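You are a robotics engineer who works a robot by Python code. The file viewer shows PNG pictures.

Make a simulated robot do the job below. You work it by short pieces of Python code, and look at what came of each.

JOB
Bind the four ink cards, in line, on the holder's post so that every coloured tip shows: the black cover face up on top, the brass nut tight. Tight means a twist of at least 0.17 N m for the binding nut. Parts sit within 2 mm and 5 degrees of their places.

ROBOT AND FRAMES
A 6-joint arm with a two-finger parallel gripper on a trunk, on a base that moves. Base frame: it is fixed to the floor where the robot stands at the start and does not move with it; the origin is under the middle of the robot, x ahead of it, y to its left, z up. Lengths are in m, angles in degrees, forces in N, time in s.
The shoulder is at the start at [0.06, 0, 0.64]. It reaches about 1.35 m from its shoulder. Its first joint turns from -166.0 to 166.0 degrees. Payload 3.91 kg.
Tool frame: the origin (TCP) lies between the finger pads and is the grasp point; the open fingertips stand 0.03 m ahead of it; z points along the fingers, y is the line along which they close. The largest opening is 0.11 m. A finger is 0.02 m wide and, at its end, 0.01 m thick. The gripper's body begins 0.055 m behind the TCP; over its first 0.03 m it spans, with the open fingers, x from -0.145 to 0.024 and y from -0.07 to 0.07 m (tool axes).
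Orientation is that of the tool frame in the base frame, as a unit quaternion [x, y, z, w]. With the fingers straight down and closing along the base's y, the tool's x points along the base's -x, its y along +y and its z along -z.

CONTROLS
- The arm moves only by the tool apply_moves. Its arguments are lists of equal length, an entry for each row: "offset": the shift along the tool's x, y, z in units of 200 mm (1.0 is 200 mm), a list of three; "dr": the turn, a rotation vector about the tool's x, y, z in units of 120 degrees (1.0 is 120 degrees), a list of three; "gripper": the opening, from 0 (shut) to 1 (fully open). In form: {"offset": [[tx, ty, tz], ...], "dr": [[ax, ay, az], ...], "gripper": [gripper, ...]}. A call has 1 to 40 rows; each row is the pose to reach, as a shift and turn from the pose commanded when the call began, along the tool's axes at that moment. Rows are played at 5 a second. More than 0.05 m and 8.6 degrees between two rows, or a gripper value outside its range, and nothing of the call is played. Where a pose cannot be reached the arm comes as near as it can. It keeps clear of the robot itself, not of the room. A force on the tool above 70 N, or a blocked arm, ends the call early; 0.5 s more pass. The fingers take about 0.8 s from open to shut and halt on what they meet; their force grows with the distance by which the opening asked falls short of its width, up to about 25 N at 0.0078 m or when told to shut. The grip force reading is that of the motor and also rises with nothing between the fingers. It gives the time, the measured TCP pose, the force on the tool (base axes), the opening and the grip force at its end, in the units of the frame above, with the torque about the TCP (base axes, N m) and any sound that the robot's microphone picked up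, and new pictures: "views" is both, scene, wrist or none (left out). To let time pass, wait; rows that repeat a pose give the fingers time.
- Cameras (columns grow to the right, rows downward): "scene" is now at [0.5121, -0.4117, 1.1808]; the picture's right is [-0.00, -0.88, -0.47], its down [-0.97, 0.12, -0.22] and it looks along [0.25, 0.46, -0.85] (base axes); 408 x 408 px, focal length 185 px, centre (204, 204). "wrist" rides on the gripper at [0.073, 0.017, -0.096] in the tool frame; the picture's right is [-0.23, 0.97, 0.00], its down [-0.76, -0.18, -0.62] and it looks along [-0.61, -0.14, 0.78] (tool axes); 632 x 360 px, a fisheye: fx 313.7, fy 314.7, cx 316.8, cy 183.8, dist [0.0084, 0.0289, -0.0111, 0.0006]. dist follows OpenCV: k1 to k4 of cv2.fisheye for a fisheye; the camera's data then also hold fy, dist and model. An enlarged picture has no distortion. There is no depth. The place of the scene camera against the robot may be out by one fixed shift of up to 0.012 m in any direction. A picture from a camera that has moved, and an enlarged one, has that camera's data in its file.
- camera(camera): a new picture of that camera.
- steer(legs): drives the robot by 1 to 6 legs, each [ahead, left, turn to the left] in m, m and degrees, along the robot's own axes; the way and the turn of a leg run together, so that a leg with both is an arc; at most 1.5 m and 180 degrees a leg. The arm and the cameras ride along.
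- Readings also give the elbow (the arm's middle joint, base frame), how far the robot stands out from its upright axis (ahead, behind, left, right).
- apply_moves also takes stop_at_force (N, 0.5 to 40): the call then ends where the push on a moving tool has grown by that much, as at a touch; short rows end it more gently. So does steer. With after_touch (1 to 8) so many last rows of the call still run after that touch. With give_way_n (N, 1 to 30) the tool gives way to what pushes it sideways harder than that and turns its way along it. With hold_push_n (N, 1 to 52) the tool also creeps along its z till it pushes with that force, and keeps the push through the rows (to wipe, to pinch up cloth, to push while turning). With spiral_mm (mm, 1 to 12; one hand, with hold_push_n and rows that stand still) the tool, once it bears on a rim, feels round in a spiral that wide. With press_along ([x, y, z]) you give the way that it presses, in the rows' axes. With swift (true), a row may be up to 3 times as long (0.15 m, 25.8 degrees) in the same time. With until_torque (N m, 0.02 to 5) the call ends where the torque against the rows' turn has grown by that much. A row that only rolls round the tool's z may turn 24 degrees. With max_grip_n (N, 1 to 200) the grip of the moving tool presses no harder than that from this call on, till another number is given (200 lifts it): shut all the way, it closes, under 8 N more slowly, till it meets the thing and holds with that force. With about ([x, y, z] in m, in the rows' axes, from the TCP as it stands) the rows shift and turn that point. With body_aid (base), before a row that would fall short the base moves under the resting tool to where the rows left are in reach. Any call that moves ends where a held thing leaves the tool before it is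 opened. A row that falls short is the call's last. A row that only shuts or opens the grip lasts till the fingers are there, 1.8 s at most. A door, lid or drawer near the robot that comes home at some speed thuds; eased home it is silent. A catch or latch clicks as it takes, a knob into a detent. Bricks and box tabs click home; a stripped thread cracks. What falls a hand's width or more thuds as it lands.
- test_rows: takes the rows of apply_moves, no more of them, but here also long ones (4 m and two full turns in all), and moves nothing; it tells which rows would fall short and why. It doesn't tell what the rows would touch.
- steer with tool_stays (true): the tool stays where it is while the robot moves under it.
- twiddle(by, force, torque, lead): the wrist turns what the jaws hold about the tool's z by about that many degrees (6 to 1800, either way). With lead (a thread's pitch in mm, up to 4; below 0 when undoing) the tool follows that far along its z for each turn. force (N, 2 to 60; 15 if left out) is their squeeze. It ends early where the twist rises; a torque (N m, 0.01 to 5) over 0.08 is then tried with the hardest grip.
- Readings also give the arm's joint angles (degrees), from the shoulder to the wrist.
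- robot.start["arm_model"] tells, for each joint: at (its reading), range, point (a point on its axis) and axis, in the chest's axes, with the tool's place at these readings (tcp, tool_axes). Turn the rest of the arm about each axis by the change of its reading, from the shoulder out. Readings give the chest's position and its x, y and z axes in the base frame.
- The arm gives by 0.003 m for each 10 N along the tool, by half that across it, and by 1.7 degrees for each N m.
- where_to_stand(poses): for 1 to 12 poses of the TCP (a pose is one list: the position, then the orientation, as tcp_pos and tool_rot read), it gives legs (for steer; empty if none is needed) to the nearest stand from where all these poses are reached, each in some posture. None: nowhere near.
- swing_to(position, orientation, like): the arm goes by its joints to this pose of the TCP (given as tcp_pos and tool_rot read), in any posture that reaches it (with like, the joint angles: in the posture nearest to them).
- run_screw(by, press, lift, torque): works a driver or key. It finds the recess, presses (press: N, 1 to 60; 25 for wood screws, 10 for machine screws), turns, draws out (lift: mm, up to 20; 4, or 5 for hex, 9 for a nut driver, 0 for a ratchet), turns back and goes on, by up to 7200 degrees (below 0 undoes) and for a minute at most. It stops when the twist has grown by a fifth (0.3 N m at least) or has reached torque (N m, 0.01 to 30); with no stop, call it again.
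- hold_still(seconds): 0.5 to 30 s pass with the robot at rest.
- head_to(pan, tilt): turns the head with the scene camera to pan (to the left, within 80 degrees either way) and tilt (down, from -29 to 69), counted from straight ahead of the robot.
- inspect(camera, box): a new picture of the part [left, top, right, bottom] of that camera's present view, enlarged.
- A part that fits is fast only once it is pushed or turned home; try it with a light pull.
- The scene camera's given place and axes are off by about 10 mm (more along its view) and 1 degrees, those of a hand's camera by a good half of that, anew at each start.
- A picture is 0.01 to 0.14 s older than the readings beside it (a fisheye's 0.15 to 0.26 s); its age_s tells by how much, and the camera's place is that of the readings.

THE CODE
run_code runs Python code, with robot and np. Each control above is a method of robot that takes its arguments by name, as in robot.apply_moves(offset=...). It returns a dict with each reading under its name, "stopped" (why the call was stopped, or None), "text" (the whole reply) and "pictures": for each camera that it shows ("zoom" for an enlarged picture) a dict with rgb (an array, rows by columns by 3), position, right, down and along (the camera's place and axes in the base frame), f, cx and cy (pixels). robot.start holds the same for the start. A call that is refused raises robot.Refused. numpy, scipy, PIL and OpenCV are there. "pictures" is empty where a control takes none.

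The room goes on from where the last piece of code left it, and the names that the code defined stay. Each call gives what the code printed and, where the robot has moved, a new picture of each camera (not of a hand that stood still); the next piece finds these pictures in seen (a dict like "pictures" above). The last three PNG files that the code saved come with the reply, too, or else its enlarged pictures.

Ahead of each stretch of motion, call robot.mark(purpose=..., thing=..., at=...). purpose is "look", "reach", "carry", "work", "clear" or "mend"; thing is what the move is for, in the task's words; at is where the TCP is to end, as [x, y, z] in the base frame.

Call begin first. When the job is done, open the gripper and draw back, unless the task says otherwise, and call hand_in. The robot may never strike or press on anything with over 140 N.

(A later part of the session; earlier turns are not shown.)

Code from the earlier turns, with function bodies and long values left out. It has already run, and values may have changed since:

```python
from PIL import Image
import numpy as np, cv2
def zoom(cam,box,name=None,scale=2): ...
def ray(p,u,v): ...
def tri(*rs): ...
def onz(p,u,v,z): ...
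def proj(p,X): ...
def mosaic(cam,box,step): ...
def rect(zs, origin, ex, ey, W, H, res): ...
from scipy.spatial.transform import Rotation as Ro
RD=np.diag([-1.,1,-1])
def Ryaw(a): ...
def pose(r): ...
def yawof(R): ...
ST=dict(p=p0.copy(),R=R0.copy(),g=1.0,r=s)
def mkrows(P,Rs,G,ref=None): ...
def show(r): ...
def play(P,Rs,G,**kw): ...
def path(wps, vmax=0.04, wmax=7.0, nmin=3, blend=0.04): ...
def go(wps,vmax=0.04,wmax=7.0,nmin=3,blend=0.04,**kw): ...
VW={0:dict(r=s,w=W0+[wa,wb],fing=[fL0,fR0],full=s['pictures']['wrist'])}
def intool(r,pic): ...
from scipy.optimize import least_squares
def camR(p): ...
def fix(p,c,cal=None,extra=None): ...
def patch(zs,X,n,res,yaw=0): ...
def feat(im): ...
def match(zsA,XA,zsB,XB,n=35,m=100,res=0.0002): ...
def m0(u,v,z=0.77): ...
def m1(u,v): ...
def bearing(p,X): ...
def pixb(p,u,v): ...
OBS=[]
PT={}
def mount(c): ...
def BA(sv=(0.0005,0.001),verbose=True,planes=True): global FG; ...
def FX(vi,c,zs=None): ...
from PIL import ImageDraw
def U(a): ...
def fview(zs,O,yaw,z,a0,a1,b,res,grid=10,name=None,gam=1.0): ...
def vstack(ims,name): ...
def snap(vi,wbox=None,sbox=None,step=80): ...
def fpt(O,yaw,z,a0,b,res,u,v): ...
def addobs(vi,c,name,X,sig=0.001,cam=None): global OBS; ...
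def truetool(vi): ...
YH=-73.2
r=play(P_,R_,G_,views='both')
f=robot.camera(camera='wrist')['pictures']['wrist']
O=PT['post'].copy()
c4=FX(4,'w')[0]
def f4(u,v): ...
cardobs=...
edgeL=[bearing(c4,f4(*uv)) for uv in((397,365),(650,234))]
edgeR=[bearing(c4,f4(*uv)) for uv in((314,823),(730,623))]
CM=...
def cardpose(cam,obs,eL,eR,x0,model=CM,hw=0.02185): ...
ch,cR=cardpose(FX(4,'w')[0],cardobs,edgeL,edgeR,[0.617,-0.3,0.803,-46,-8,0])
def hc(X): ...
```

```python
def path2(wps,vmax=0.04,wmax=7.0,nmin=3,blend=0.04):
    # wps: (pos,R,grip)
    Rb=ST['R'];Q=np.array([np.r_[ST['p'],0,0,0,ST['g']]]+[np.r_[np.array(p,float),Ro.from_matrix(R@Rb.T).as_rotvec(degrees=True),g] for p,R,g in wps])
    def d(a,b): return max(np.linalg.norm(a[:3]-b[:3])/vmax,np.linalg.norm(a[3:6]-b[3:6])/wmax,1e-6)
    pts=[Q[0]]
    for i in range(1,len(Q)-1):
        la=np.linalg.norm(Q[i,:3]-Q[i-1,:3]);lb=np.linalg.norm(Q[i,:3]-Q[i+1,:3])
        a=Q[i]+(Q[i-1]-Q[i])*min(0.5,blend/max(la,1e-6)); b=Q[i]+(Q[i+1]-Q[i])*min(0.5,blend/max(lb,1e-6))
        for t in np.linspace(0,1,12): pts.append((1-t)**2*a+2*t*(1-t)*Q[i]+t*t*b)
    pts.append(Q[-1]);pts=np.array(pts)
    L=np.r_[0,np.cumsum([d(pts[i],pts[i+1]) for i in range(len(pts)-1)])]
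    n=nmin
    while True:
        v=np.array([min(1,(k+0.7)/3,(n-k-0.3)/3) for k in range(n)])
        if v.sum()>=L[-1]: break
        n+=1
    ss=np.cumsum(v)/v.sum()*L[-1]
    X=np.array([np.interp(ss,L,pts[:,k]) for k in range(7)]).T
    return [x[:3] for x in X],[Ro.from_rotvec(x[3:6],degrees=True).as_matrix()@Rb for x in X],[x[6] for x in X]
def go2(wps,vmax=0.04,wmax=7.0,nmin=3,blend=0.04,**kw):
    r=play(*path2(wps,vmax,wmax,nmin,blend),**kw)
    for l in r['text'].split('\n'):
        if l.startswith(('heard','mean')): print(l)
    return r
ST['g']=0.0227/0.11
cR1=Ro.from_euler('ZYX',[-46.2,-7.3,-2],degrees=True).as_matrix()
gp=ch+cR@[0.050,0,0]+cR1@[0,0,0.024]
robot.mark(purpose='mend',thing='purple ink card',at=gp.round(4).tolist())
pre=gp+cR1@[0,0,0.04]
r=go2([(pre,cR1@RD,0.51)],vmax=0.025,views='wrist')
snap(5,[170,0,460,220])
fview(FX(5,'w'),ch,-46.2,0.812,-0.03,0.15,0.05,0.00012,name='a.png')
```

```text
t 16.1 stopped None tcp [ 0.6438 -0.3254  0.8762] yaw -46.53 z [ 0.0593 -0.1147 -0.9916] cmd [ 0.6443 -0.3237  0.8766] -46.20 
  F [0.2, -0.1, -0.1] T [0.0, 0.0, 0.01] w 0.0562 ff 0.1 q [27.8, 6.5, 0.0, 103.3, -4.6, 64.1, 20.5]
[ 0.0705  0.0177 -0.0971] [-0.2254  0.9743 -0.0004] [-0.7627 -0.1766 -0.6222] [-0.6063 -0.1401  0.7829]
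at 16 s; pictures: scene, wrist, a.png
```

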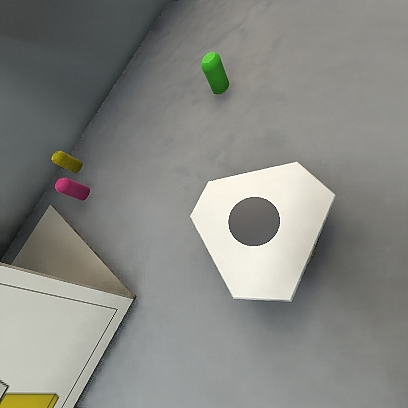

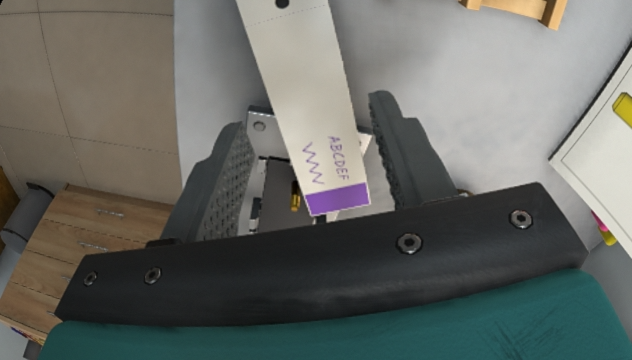

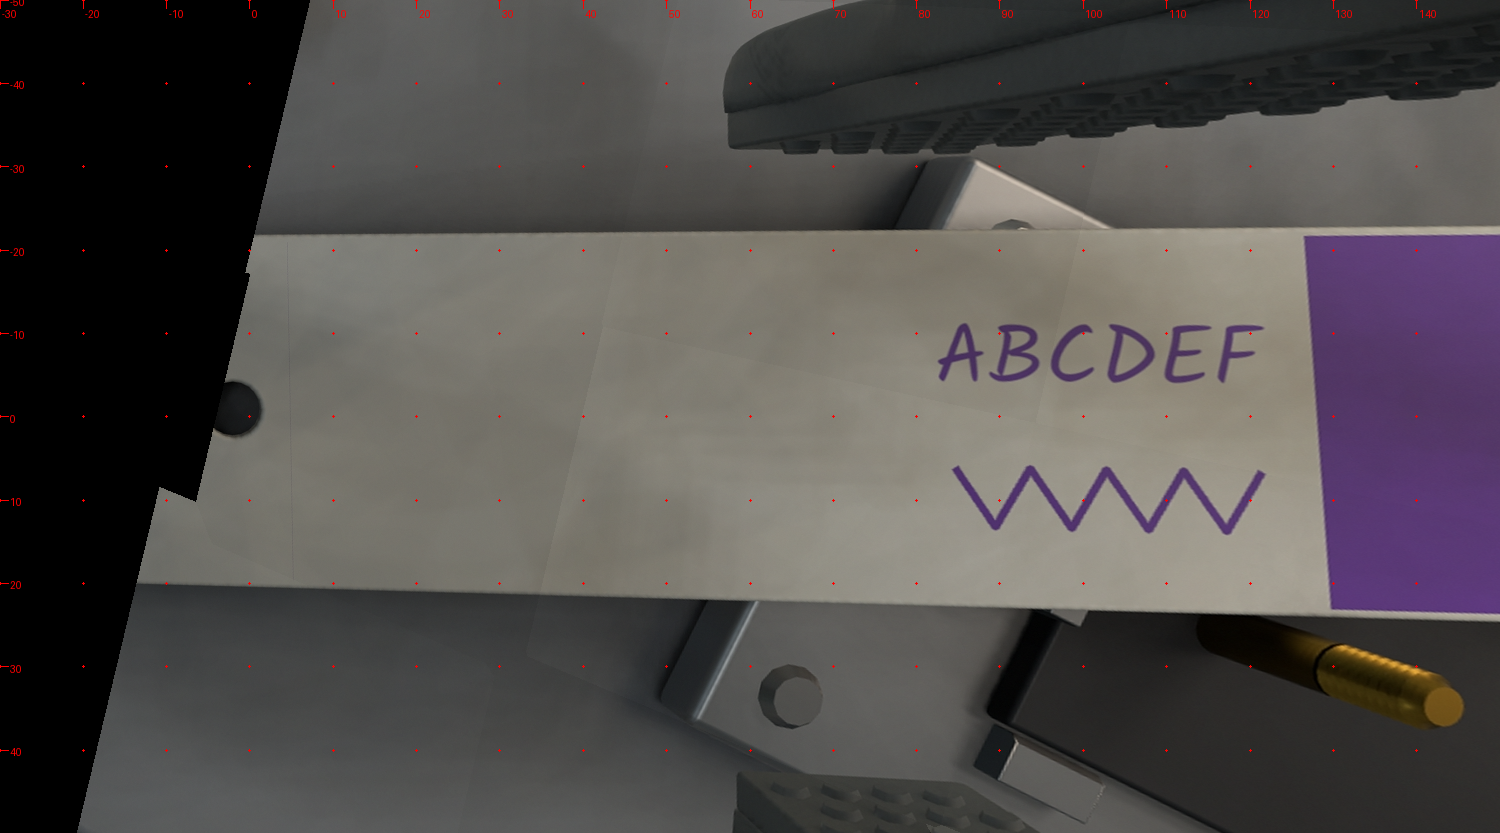

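```python
c5=FX(5,'w')[0];ch0=ch.copy()
def f5(u,v): return fpt(ch0,-46.2,0.812,-0.03,0.05,0.00012,u,v)
cardobs5={k:bearing(c5,f5(*uv)) for k,uv in dict(A=(942,379),Z0=(956,467),Z1=(996,527),Z7=(1227,531),Z8=(1262,473),B1=(1304,236),B2=(1331,609),H=(235,409)).items()}
eL5=[bearing(c5,f5(*uv)) for uv in((260,235),(750,231),(1490,226))];eR5=[bearing(c5,f5(*uv)) for uv in((140,583),(700,599.5),(1490,621))]
for k,uv in dict(post=(1444,707),s2=(795,700),P1=(975,160),P2=(695,718),c2=(1014,723)).items(): addobs(5,'w',k,f5(*uv),0.001,c5)
for k in('A','Z0','Z1','Z7','Z8','B1','B2'):
    OBS+= [(4,'w','f_'+k,cardobs[k],0.0006),(5,'w','f_'+k,cardobs5[k],0.0006)];PT['f_'+k]=ch+cR@CM[k]
BA(sv=(0.0008,0.0015),verbose=False)
for k in('post','s1','s2','P1','P2','c1','c2','c3','c4','pH','f_B1','f_B2','f_A','f_Z1'):print(k,PT[k])
cardpose(FX(4,'w')[0],cardobs,edgeL,edgeR,[0.617,-0.3,0.803,-46,-8,0])
ch,cR=cardpose(FX(5,'w')[0],cardobs5,eL5,eR5,[0.617,-0.3,0.803,-46,-8,0])
pt,Rt=truetool(5)
print(pt,Rt.T@(ch-pt),Ro.from_matrix(Rt.T@cR@RD).as_rotvec(degrees=True))
```

```text
cost 19.8251116440771 
s [-0.0082  0.0058  0.0176 -0.0102  0.0037 -0.0103] [0.0012 0.0009 0.0019 0.0025 0.0021 0.0025] 
w [ 0.0048  0.0048  0.005   0.0004 -0.0006 -0.    ] [0.0003 0.0012 0.0018 0.0023 0.0021 0.002 ] 
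fg [0.0097 0.0299 0.0004]
dv 0 [-0.0003  0.0001  0.0001  0.0002  0.0001  0.0002]
dv 1 [ 0.0009 -0.     -0.0009  0.0002  0.0002 -0.    ]
dv 2 [-0.0004  0.0006  0.0006 -0.0002 -0.      0.0001]
dv 4 [-0.     -0.0002 -0.0005 -0.0002  0.0003  0.0015]
dv 5 [-0.     -0.0004  0.0006 -0.0001 -0.0003 -0.0015]
post [ 0.6769 -0.4006  0.8327]
s1 [ 0.695  -0.3531  0.8061]
s2 [ 0.6354 -0.3711  0.806 ]
P1 [ 0.7009 -0.3421  0.8035]
P2 [ 0.6251 -0.3648  0.8043]
c1 [ 0.6907 -0.378   0.812 ]
c2 [ 0.6511 -0.3899  0.8093]
c3 [ 0.7415 -0.5403  0.8085]
c4 [ 0.6999 -0.5522  0.8088]
pH [ 0.5417 -0.0435  0.8115]
f_B1 [ 0.7132 -0.3686  0.817 ]
f_B2 [ 0.6825 -0.3976  0.8201]
f_A [ 0.6739 -0.3519  0.8133]
f_Z1 [ 0.6649 -0.3673  0.8152]
card [  0.6138  -0.2955   0.8062 -46.1492  -6.876   -3.0365] cost 8.8 sd [0.0001 0.0002 0.0012 0.098  0.59   0.7574]
card [  0.6132  -0.2958   0.8045 -45.7847  -7.1282  -3.674 ] cost 16.4 sd [0.0001 0.0001 0.0003 0.0389 0.1546 0.2808]
[ 0.6461 -0.3252  0.8772] [ 0.0527 -0.0013  0.0667] [ 1.5639 -0.0182 -0.7817]
at 16 s; pictures: none, as the robot has not moved
```

```python
def cmd_for(vi,p,R):
    pt,Rt=truetool(vi); return ST['p']+(np.array(p)-pt), R@Rt.T@ST['R']
gp=ch+cR@[0.051,0,0.024]
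pc,Rc=cmd_for(5,gp,cR@RD)
robot.mark(purpose='mend',thing='purple ink card',at=gp.round(4).tolist())
r=go2([(pc+cR@[0,0,0.018],Rc,0.51),(pc,Rc,0.51)],vmax=0.008,blend=0.01,stop_at_force=5)
if not r['stopped']:
    r=play([ST['p']],[ST['R']],[0.0],max_grip_n=200)
def toolcams(zs):
    M=fix(mount('w'),'w'); return [dict(z,**M) for z in zs]
def toolview(zs,z,x0=0.075,x1=-0.06,b=0.04,res=0.0001,gam=0.8):
    im=rect(toolcams(zs),[x0,b,z],[-1,0,0],[0,-1,0],int(round((x0-x1)/res)),int(round(2*b/res)),res)
    im=Image.fromarray((255*(im/255.)**gam).astype(np.uint8));d=ImageDraw.Draw(im)
    for mx in range(-100,100,10):
        u=(x0-mx/1000)/res;d.text((u+2,2),str(mx),fill=(255,0,0))
        for my in range(-100,100,10):
            v=(b-my/1000)/res;d.ellipse([u-1,v-1,u+1,v+1],fill=(255,0,0))
            if mx==0:d.text((2,v-4),str(my),fill=(255,0,0))
    return im
snap(6,[200,0,420,230])
toolview(VW[6]['w'],0.024).save('a.png')
```

```text
t 18.4 stopped None tcp [ 0.6451 -0.3271  0.8344] yaw -45.41 z [ 0.0462 -0.1319 -0.9902] cmd [ 0.6457 -0.3273  0.834 ] -45.41 
  F [0.7, 0.3, 0.9] T [0.0, -0.01, 0.06] w 0.0562 ff 0.2 q [27.6, 7.9, 0.0, 106.1, -6.4, 60.0, 20.9]
t 19.4 stopped None tcp [ 0.6451 -0.3272  0.8342] yaw -45.30 z [ 0.0455 -0.1337 -0.99  ] cmd [ 0.6457 -0.3273  0.834 ] -45.41 
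  F [-0.6, 1.2, 1.0] T [-0.07, 0.01, -0.02] w 0.0433 ff 25.3 q [27.6, 7.9, 0.0, 106.1, -6.5, 60.0, 20.9]
[ 0.071   0.0158 -0.0975] [-0.2269  0.9739 -0.0003] [-0.7615 -0.1777 -0.6233] [-0.6071 -0.1411  0.782 ]
at 19 s; pictures: scene, wrist, a.png
```

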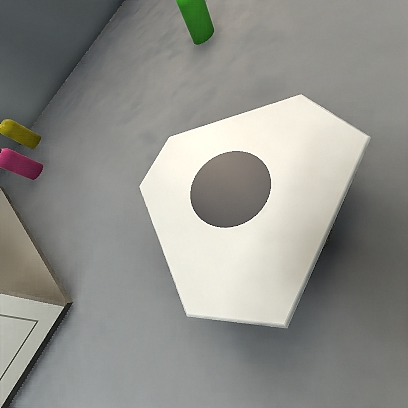

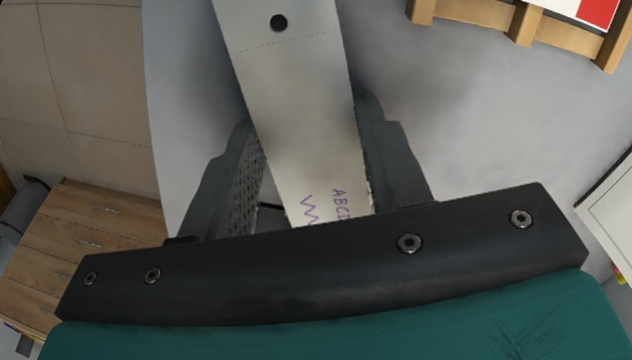

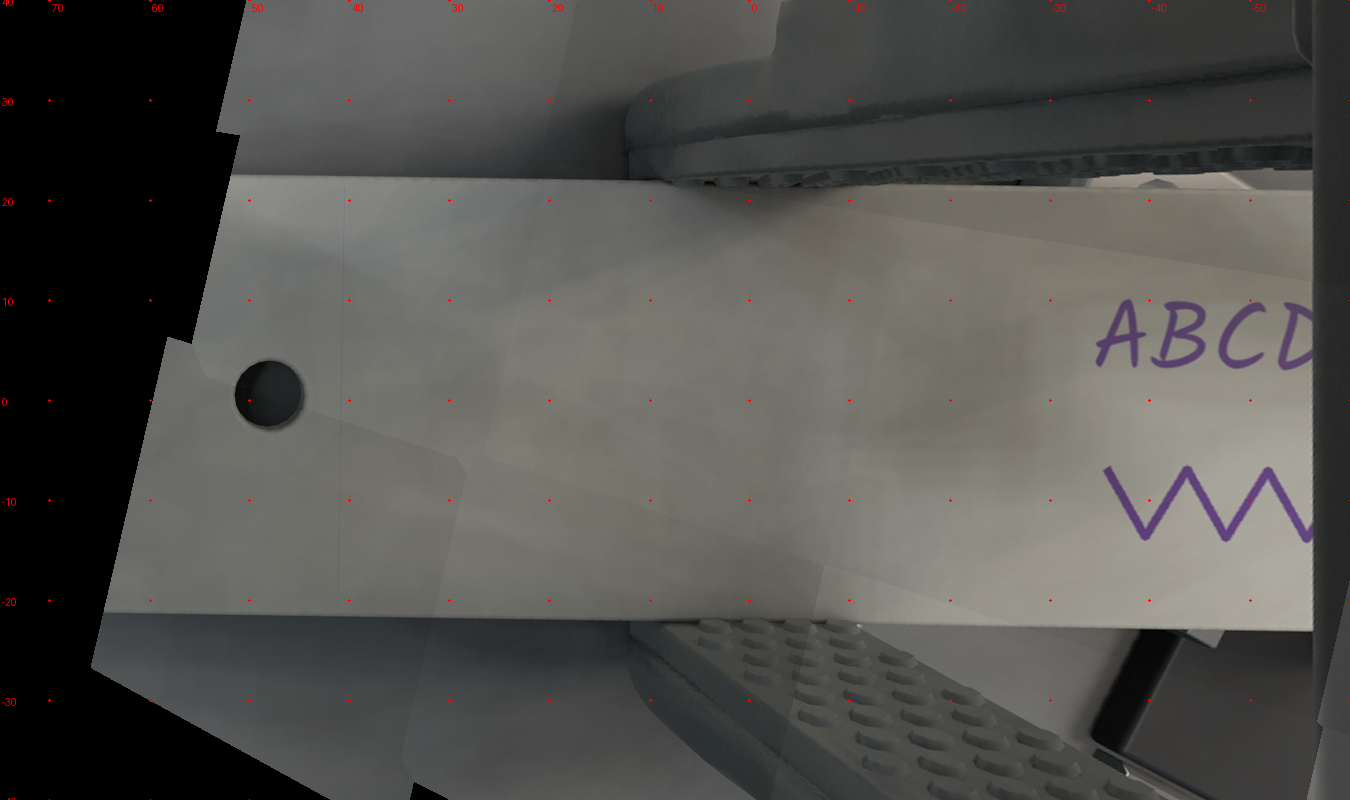

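```python
hp=PT['post']+0.048*U(YH)
robot.mark(purpose='carry',thing='purple ink card',at=[float(hp[0]),float(hp[1]),0.84])
r=go2([(ST['p']+np.array([0,0,0.016])+0.003*cR[:,1],ST['R'],0)],vmax=0.007)
snap(7,[200,0,420,230])
toolview(VW[7]['w'],0.024).save('a.png')
```

```text
t 20.7 stopped None tcp [ 0.6482 -0.3261  0.8494] yaw -45.30 z [ 0.0463 -0.1319 -0.9902] cmd [ 0.6479 -0.3253  0.8498] -45.41 
  F [0.5, 0.2, -0.2] T [-0.01, -0.03, 0.01] w 0.0433 ff 25.0 q [27.4, 7.6, 0.0, 104.9, -6.3, 61.7, 20.9]
[ 0.0714  0.0171 -0.0966] [-0.228   0.9737 -0.0009] [-0.7607 -0.1787 -0.6238] [-0.6075 -0.1415  0.7815]
at 21 s; pictures: scene, wrist, a.png
```

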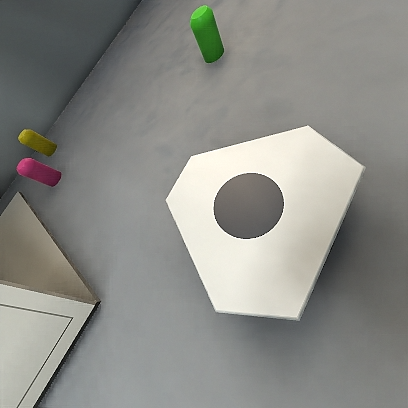

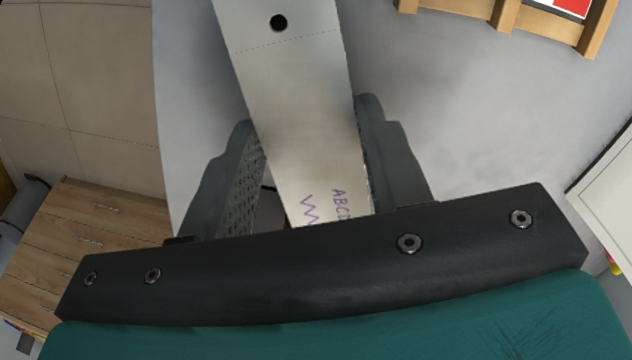

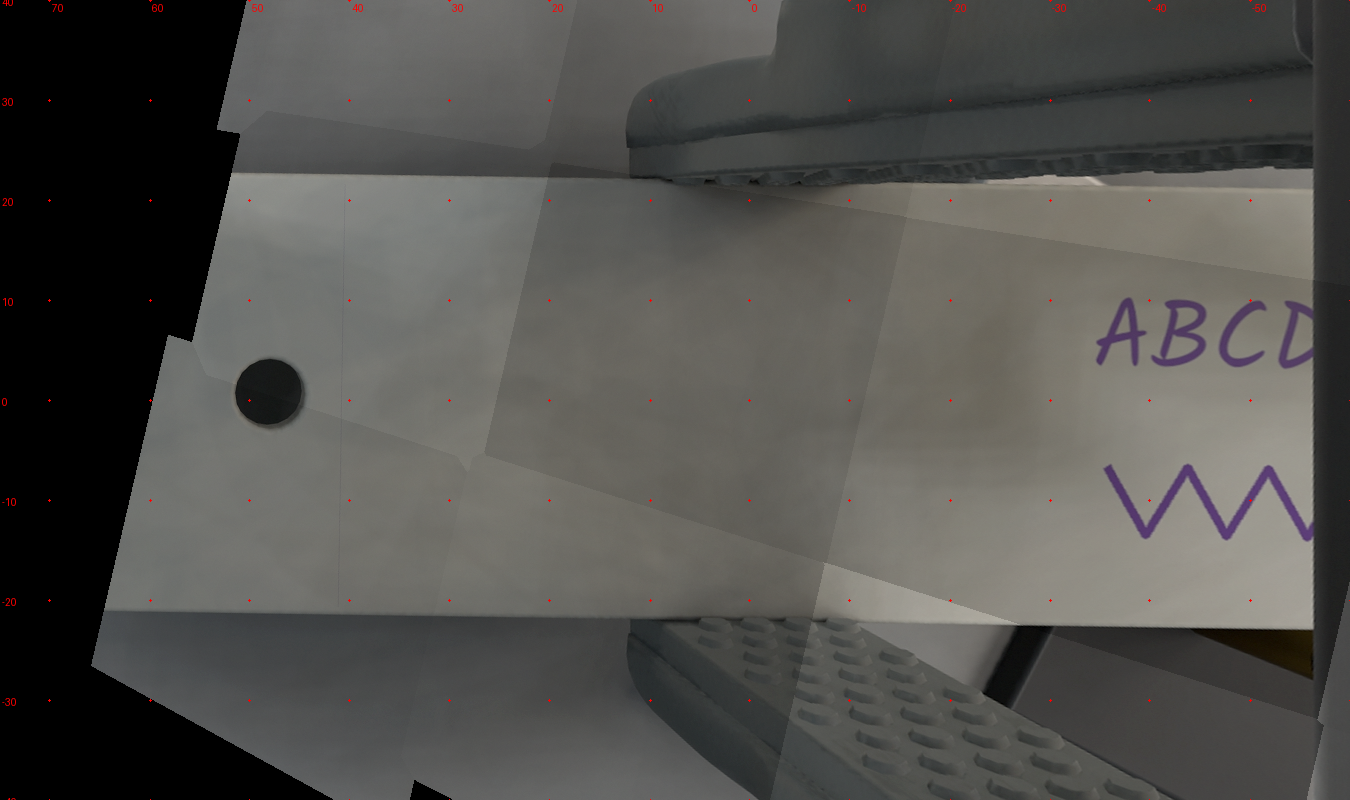

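```python
YH=-73.3
Rp=Ryaw(YH+0.75)
hv=PT['post']-Rp@np.array([0.048,0.0007,0.027])+[0,0,0.006]
robot.mark(purpose='carry',thing='purple ink card',at=[float(hv[0]),float(hv[1]),0.84])
c=ST['p'].copy()
r=go2([([c[0],c[1],0.886],ST['R'],0),([hv[0],hv[1],0.884],Rp,0),(hv,Rp,0)],vmax=0.018,wmax=5,blend=0.015)
snap(8,[200,0,420,230])
toolview(VW[8]['w'],0.024).save('a.png')
print(truetool(8)[0])
```

```text
t 23.8 stopped None tcp [ 0.6911 -0.446   0.865 ] yaw -72.27 z [-0.0024 -0.0032 -1.    ] cmd [ 0.6906 -0.4466  0.8657] -72.55 
  F [0.3, 0.8, -0.5] T [0.0, -0.01, -0.01] w 0.0433 ff 25.3 q [35.3, 18.3, 0.0, 88.4, -0.2, 72.9, 37.0]
[ 0.071   0.0171 -0.0972] [-0.2269  0.974  -0.0014] [-0.7615 -0.1783 -0.6232] [-0.6072 -0.1403  0.7821]
[ 0.6923 -0.4462  0.8654]
at 24 s; pictures: scene, wrist, a.png
```

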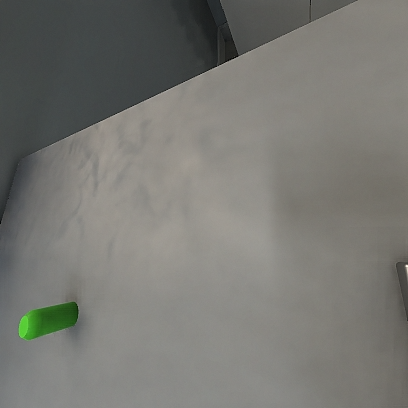

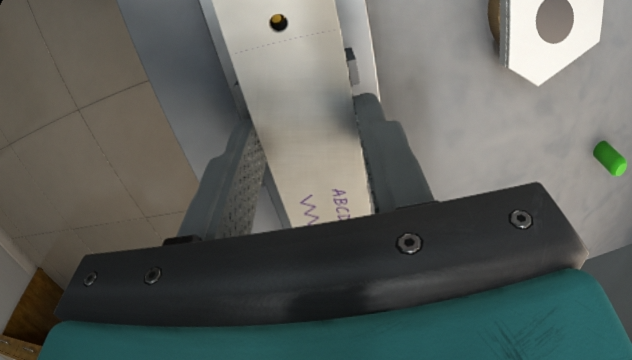

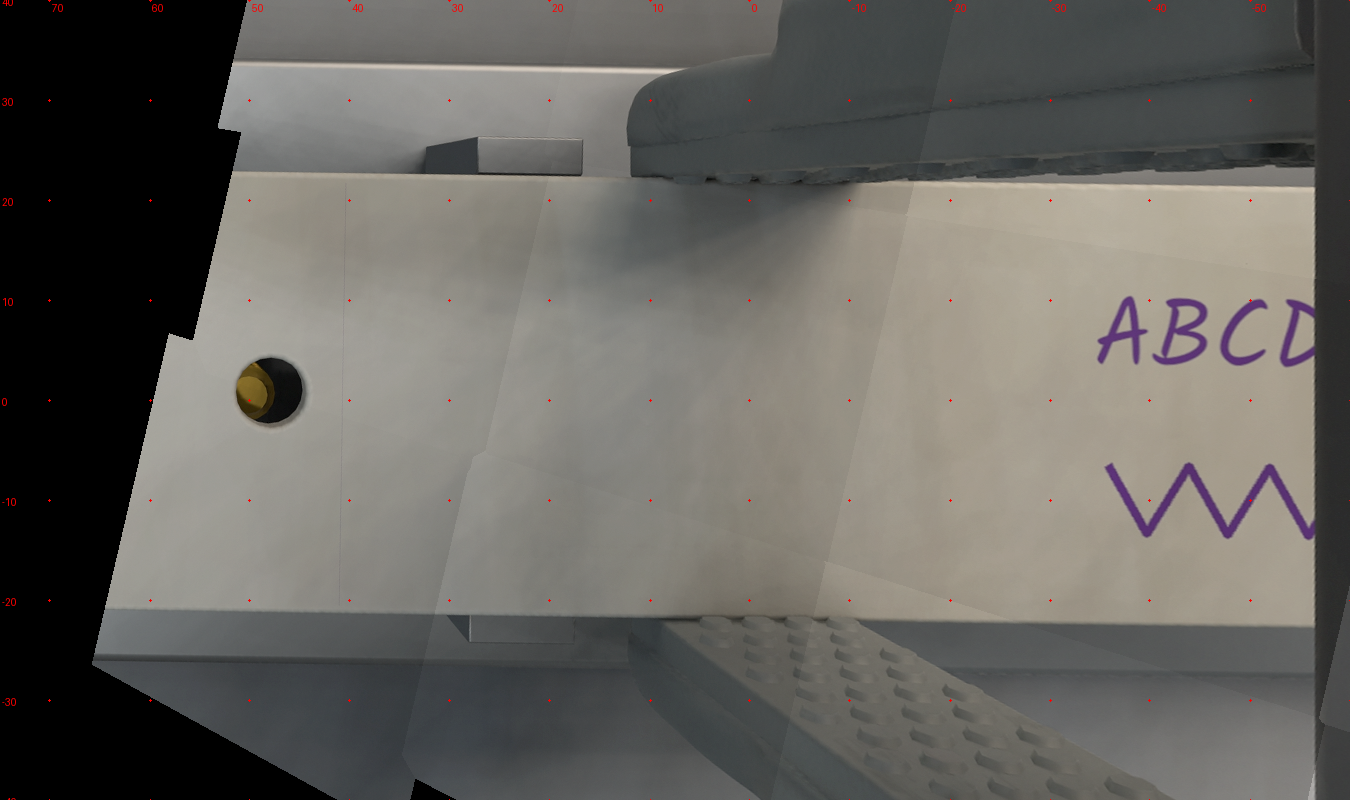

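```python
MW=fix(mount('w'),'w');print(MW)
def tv2(zs,z,xc,yc=0,h=0.008,res=0.00002,gam=0.7):
    n=int(round(2*h/res))
    im=rect(toolcams(zs),[xc+h,yc+h,z],[-1,0,0],[0,-1,0],n,n,res)
    return Image.fromarray((255*(im/255.)**gam).astype(np.uint8))
def holezoom(xc,z=0.024,half=30):
    f=dict(VW[0]['full'],**fix(mount('w'),'w'));u,v=proj(f,np.array([xc,0,z]))
    v=max(v,half)
    return robot.inspect(camera='wrist',box=[int(u-half),int(v-half),int(u-half)+2*half,int(v-half)+2*half])['pictures']['zoom']
hz=holezoom(0.048)
tv2([hz],0.024,0.048).save('a.png')
def toz(X,z):
    c=fix(mount('w'),'w')['position'];X=np.array(X);return c+(X-c)*(z-c[2])/(X[2]-c[2])
def tvp(u,v,z0=0.024): return np.array([0.075-u*1e-4,0.04-v*1e-4,z0])
zp=0.8654-0.804
for uv in((240,63),(680,70),(100,655),(620,662),(950,668),(1310,673)): print(toz(tvp(*uv),zp))
zg=0.8654-(0.809+0.0177)
for uv in((478,137),(583,139),(470,642),(575,643)): print(toz(tvp(*uv),zg))
```

```text
{'position': array([ 0.0637,  0.0192, -0.0959]), 'right': array([-0.2268,  0.9739,  0.0005]), 'down': array([-0.7624, -0.1772, -0.6223]), 'along': array([-0.606 , -0.1415,  0.7828])}
[0.047  0.0382 0.0614]
[-0.0107  0.0373  0.0614]
[ 0.0654 -0.0394  0.0614]
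[-0.0028 -0.0403  0.0614]
[-0.0461 -0.0411  0.0614]
[-0.0933 -0.0418  0.0614]
[0.0227 0.0272 0.0387]
[0.0109 0.027  0.0387]
[ 0.0236 -0.0295  0.0387]
[ 0.0118 -0.0296  0.0387]
at 24 s; pictures: a.png
```

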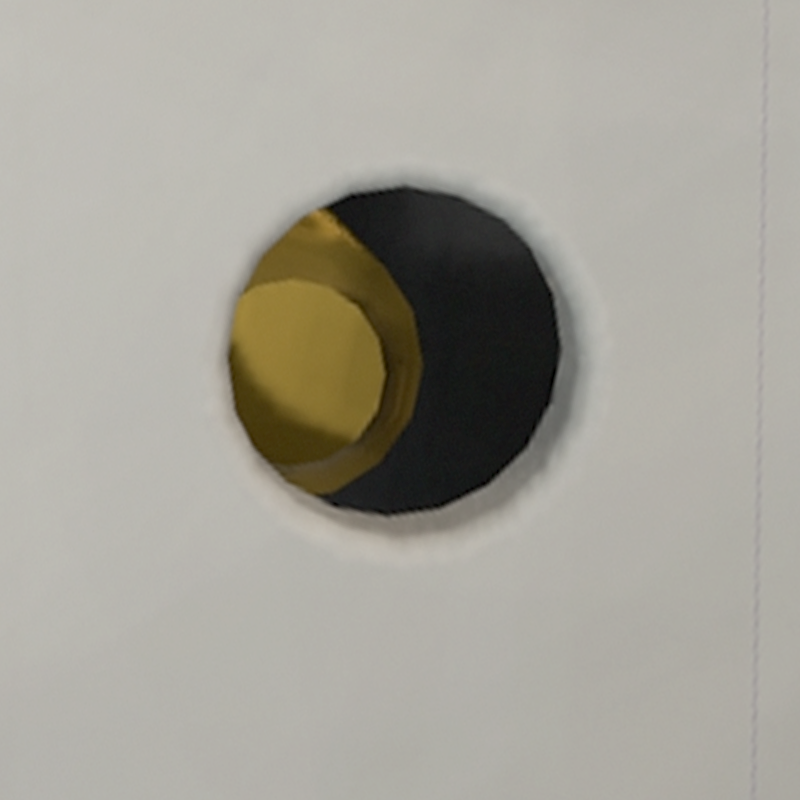

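```python
def tmove(d,dyaw=0,g=None,n=3,**kw):
    return go2([(ST['p']+ST['R']@np.array(d)/1000,Ro.from_euler('z',dyaw,degrees=True).as_matrix()@ST['R'],ST['g'] if g is None else g)],nmin=n,**kw)
r=tmove([0.9,-1.55,4.0],stop_at_force=3)
VW[9]=dict(r=r,w=[holezoom(0.048)]);print(truetool(9)[0])
tv2(VW[9]['w'],0.024,0.048).save('a.png')
```

```text
t 24.8 stopped None tcp [ 0.6898 -0.4462  0.8625] yaw -72.27 z [-0.0024 -0.0032 -1.    ] cmd [ 0.6889 -0.4462  0.8617] -72.55 
  F [-0.2, 0.8, -0.3] T [0.02, -0.02, -0.01] w 0.0433 ff 24.8 q [35.4, 18.3, 0.0, 89.0, -0.2, 72.4, 37.0]
[ 0.6898 -0.4457  0.861 ]
at 25 s; pictures: scene, wrist, a.png
```

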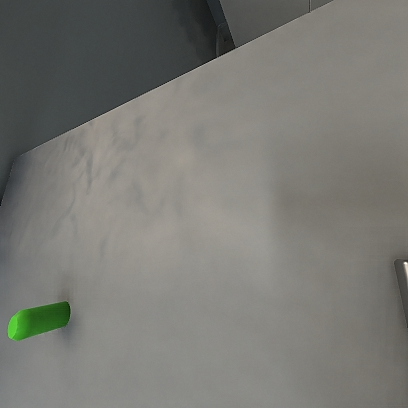

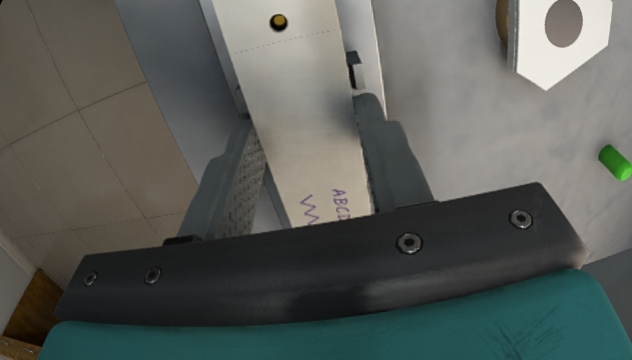

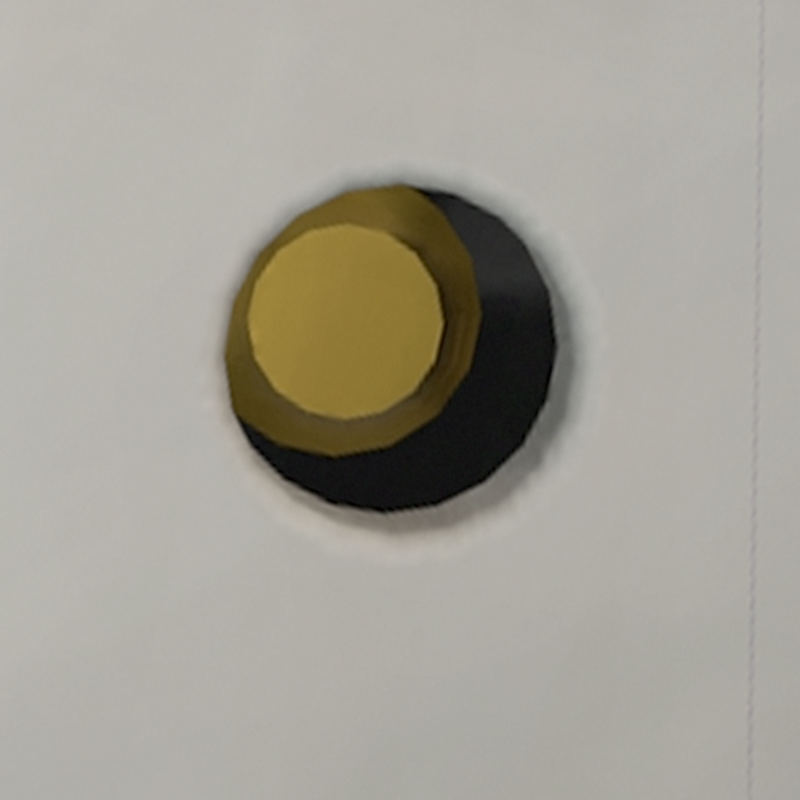

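```python
def descend(ds,lat=(0,0),**kw):
    P=[ST['p']+ST['R']@np.array([lat[0],lat[1],0])/1000+np.array([0,0,-d/1000]) for d in ds]
    r=play(P,[ST['R']]*len(P),[ST['g']]*len(P),**kw)
    for l in r['text'].split('\n'):
        if l.startswith(('heard','mean')): print(l)
    return r
PP=ST['p'].copy();RP=ST['R'].copy()
r=descend([1,2.2,3.4,4.6,5.8,7,8.5,10.5,13,15.5,18,20,21.5],stop_at_force=4)
snap(10,[200,0,420,230]);print(truetool(10)[0])
toolview(VW[10]['w'],0.024).save('a.png')
```

```text
t 27.7 stopped None tcp [ 0.6894 -0.4467  0.842 ] yaw -72.27 z [ 0.0004 -0.0028 -1.    ] cmd [ 0.6889 -0.4462  0.8402] -72.55 
  F [0.0, -0.6, 3.0] T [0.07, -0.06, -0.02] w 0.0433 ff 25.1 q [35.4, 18.7, 0.0, 90.4, -0.1, 70.5, 36.9]
[ 0.072   0.0169 -0.0958] [-0.2273  0.9738  0.0004] [-0.761  -0.1775 -0.624 ] [-0.6076 -0.1421  0.7815]
[ 0.6899 -0.4462  0.8413]
at 28 s; pictures: scene, wrist, a.png
```

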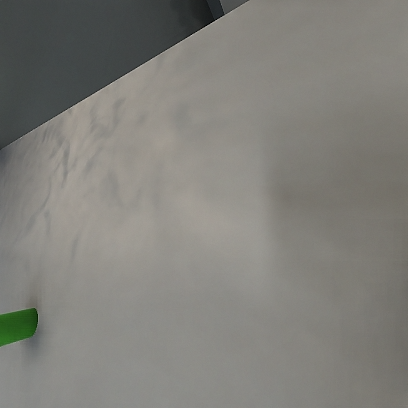

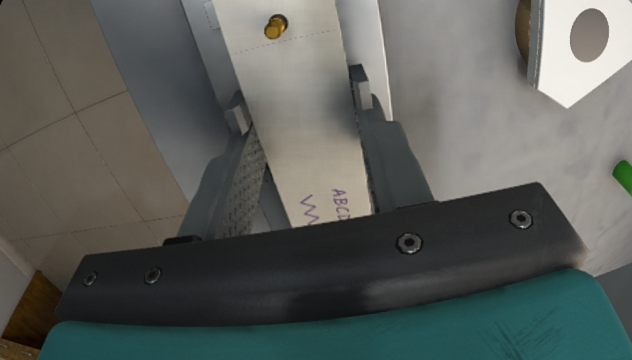

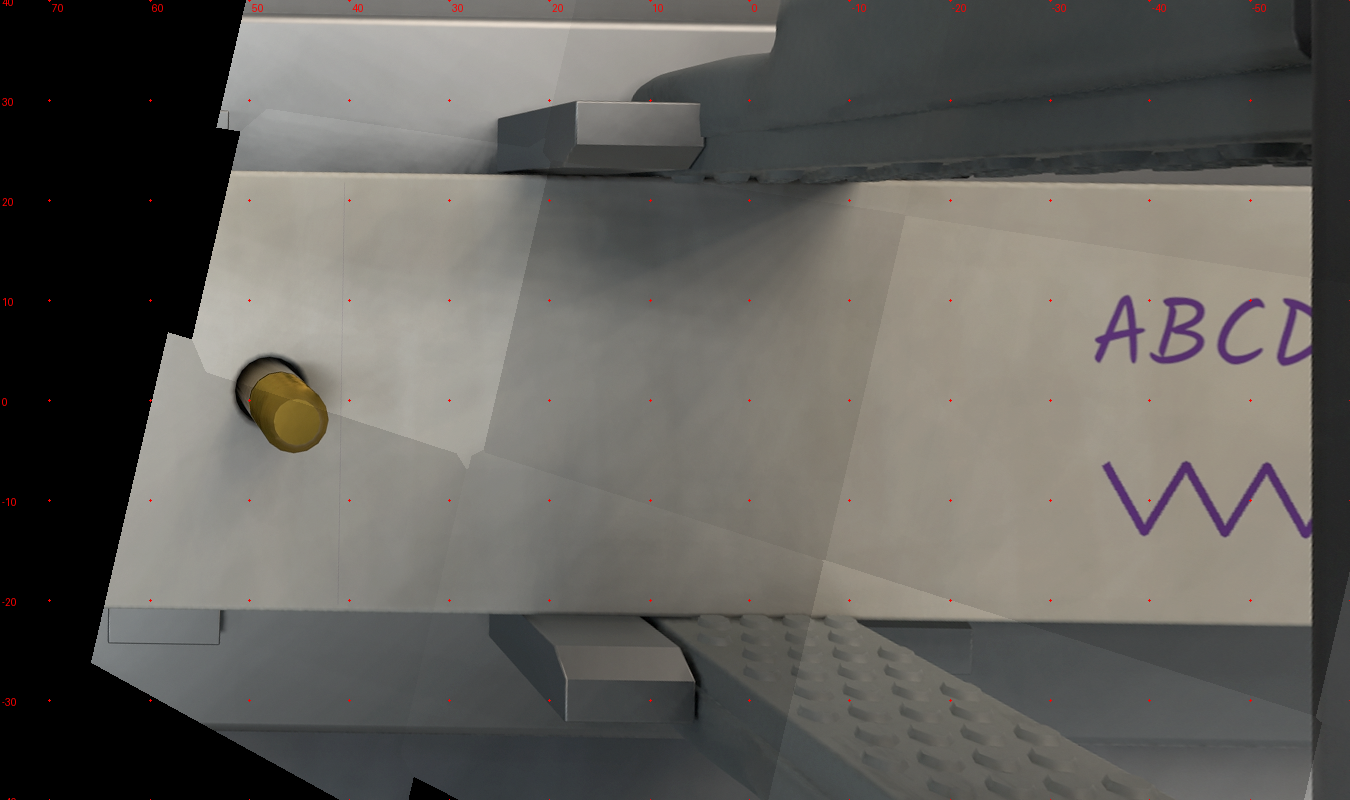

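```python
r=descend([1.2,2.4,3.4,4.3,5.0],stop_at_force=3)
robot.mark(purpose='clear',thing='purple ink card',at=[float(ST['p'][0]),float(ST['p'][1]),0.89])
r=play([ST['p']],[ST['R']],[0.52])
snap(11,[200,0,420,230]);print(truetool(11)[0])
toolview(VW[11]['w'],0.024).save('a.png')
```

```text
t 28.8 stopped stopped in row 3: the force on the tool changed by as much as was asked; the commanded pose now lies on the row's line, as far along as the tool got tcp [ 0.689 -0.447  0.842] yaw -72.27 z [-0.0024 -0.0032 -1.    ] cmd [ 0.689 -0.447  0.842] -72.27 
  F [0.1, -0.4, 0.5] T [0.01, -0.03, 0.01] w 0.0433 ff 24.9 q [35.4, 18.7, 0.0, 90.4, -0.1, 70.5, 36.9]
t 29.6 stopped None tcp [ 0.6891 -0.4471  0.8418] yaw -72.27 z [-0.0012 -0.0016 -1.    ] cmd [ 0.689 -0.447  0.842] -72.27 
  F [0.6, 1.0, -0.4] T [0.02, -0.03, -0.01] w 0.0572 ff 0.1 q [35.4, 18.7, 0.0, 90.4, -0.1, 70.6, 36.9]
[ 0.0721  0.0173 -0.0982] [-0.2281  0.9737  0.0018] [-0.7608 -0.1771 -0.6242] [-0.6075 -0.1438  0.7812]
[ 0.6897 -0.4465  0.8434]
at 30 s; pictures: scene, wrist, a.png
```

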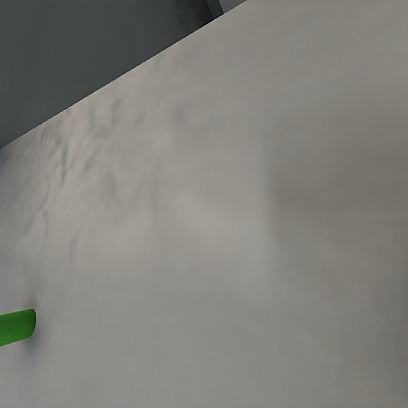

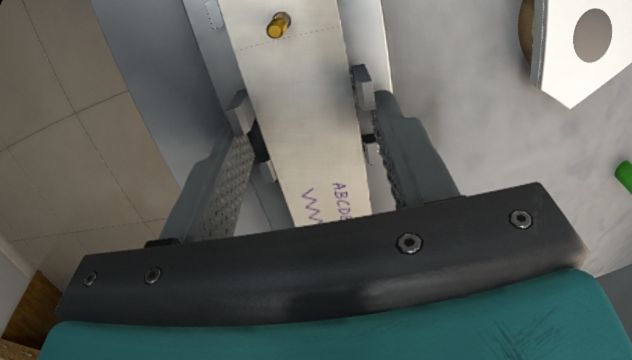

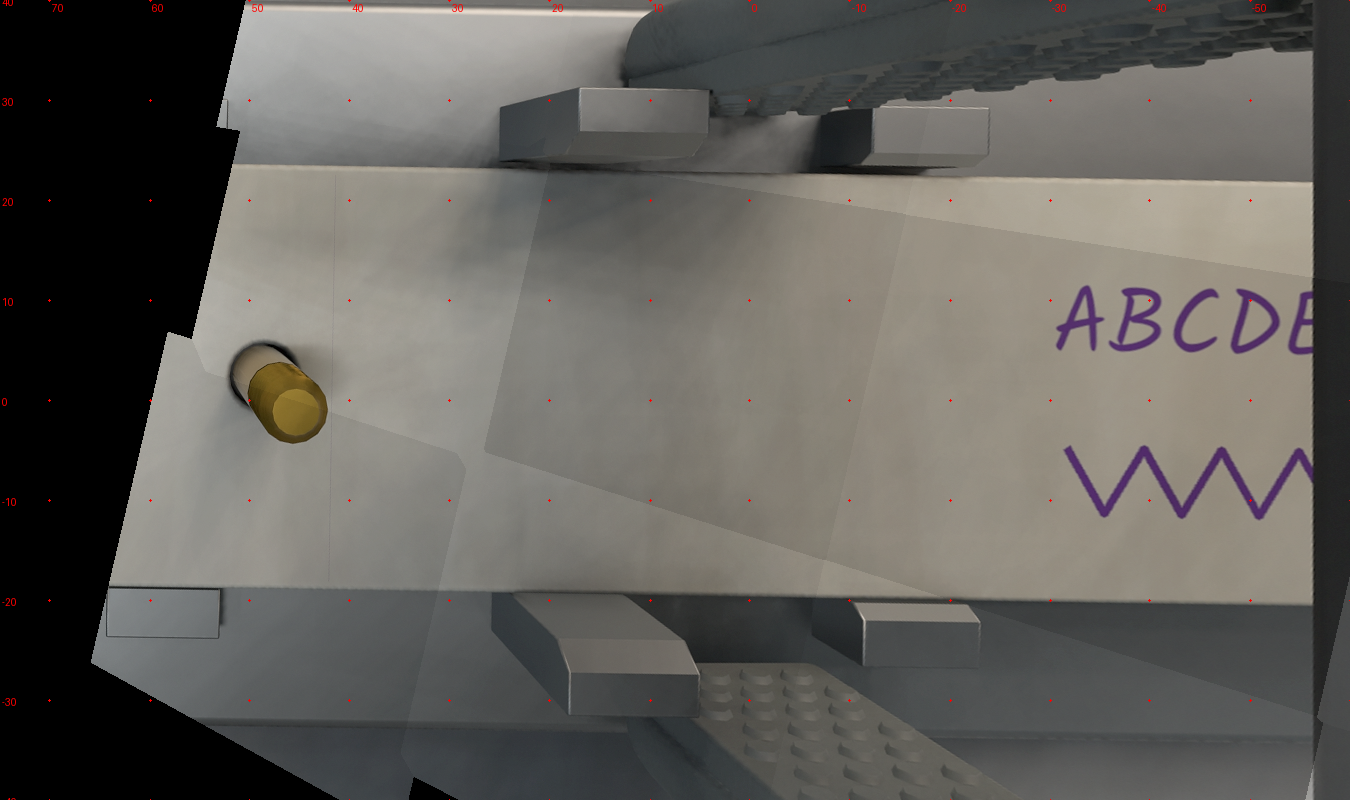

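```python
def cyaw(k): 
    d=(PT[k+'L']+PT[k+'R'])/2-PT[k+'H']; return np.degrees(np.arctan2(d[1],d[0]))
print({k:round(cyaw(k),2) for k in 'obrk'})
def to_card(k,a,name,vi,zt=0.895):
    y=cyaw(k);g=PT[k+'H']+a/1000*U(y);Rg=Ryaw(y+0.75)
    robot.mark(purpose='reach',thing=name,at=[float(g[0]),float(g[1]),0.836])
    c=ST['p']+ST['R']@np.array([-0.002 if vi==12 else 0,0,0])
    r=go2([([c[0],c[1],zt],ST['R'],0.52),([g[0],g[1],zt],Rg,0.52),([g[0],g[1],0.852],Rg,0.52)],vmax=0.04,wmax=8,blend=0.022)
    snap(vi,[170,0,460,220]);pt,Rt=truetool(vi);print(pt,yawof(Rt))
    zc=pt[2]-0.8115
    toolview(VW[vi]['w'],zc,b=0.055).save('a.png');print('plane',zc)
    return zc
zc=to_card('o',54.5,'orange ink card',12)
```

```text
{'o': np.float64(28.58), 'b': np.float64(28.61), 'r': np.float64(28.44), 'k': np.float64(27.89)}
t 33.6 stopped None tcp [ 0.6578 -0.14    0.8521] yaw 29.18 z [-0.0019 -0.0005 -1.    ] cmd [ 0.6568 -0.1409  0.852 ] 29.33 
  F [0.1, -0.3, -0.7] T [-0.01, -0.01, 0.02] w 0.0572 ff 0.1 q [13.2, 4.0, 0.0, 108.5, 0.0, 67.4, -42.3]
[ 0.0721  0.0161 -0.0974] [-0.2293  0.9733 -0.001 ] [-0.7601 -0.1796 -0.6246] [-0.608  -0.1425  0.781 ]
[ 0.6577 -0.1404  0.8528] 29.04425823196878
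plane 0.041283934668295275
at 34 s; pictures: scene, wrist, a.png
```

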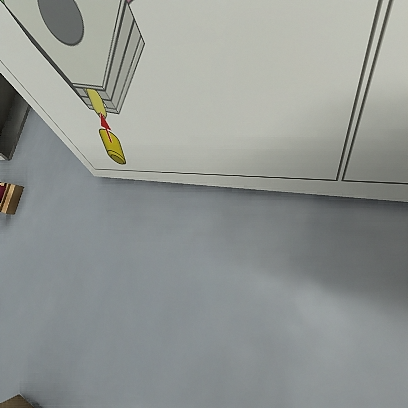

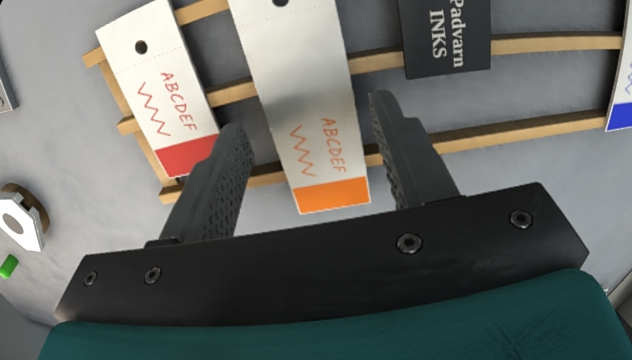

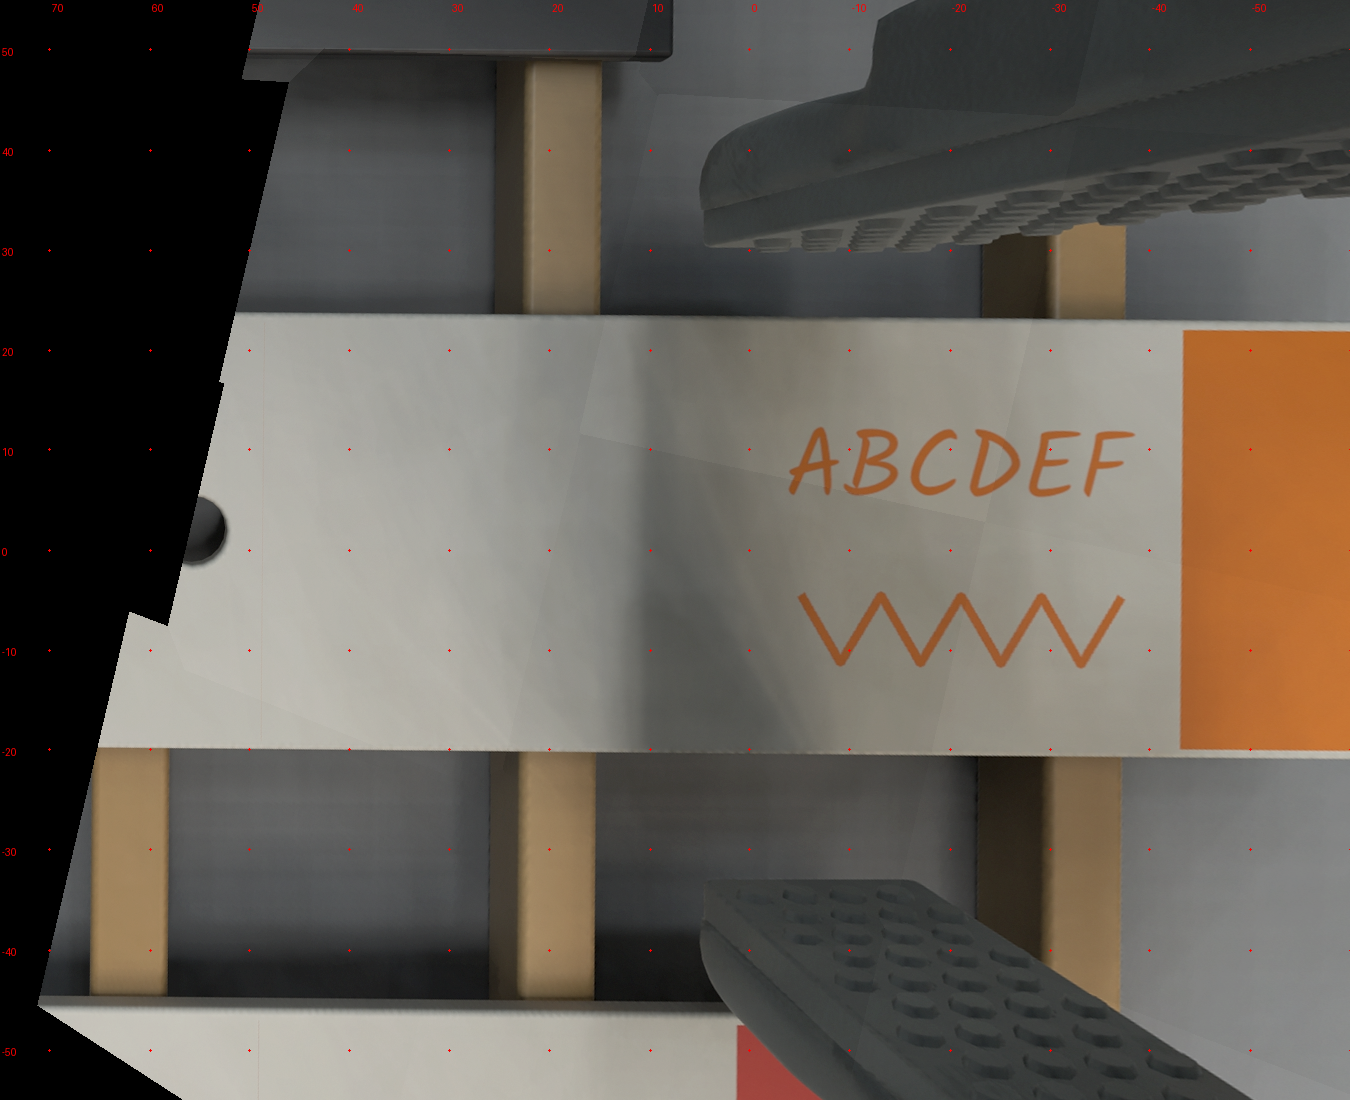

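```python
def grasp(dx,dy,dz,vi,dyaw=0):
    R=Ro.from_euler('z',dyaw,degrees=True).as_matrix()@ST['R']
    b=ST['p']+ST['R']@np.array([dx,dy,0])/1000
    r=go2([(b-[0,0,dz/2000],R,0.52),(b-[0,0,dz/1000],R,0.52)],vmax=0.006,blend=0.004,stop_at_force=4)
    if not r['stopped']: r=play([ST['p']],[ST['R']],[0.0])
    snap(vi,[200,0,420,230]);print(truetool(vi)[0])
    toolview(VW[vi]['w'],0.024).save('a.png')
grasp(1.6,1.6,17.6,13)
```

```text
t 35.4 stopped None tcp [ 0.6551 -0.1398  0.8353] yaw 29.18 z [-0.0019 -0.0005 -1.    ] cmd [ 0.6547 -0.1403  0.8344] 29.33 
  F [0.5, 0.3, -0.2] T [0.04, -0.04, -0.03] w 0.0572 ff 0.1 q [13.2, 4.4, 0.0, 110.1, 0.0, 65.4, -42.3]
t 36.4 stopped None tcp [ 0.6549 -0.1395  0.8358] yaw 29.18 z [ 0.0009  0.0044 -1.    ] cmd [ 0.6547 -0.1403  0.8344] 29.33 
  F [-0.2, 0.4, 0.2] T [-0.01, -0.01, 0.03] w 0.0429 ff 25.6 q [13.3, 4.3, 0.0, 110.1, 0.2, 65.4, -42.5]
[ 0.0724  0.0158 -0.0957] [-0.2278  0.9737  0.0001] [-0.7626 -0.1782 -0.6218] [-0.6054 -0.1418  0.7832]
[ 0.6544 -0.1403  0.8346]
at 36 s; pictures: scene, wrist, a.png
```

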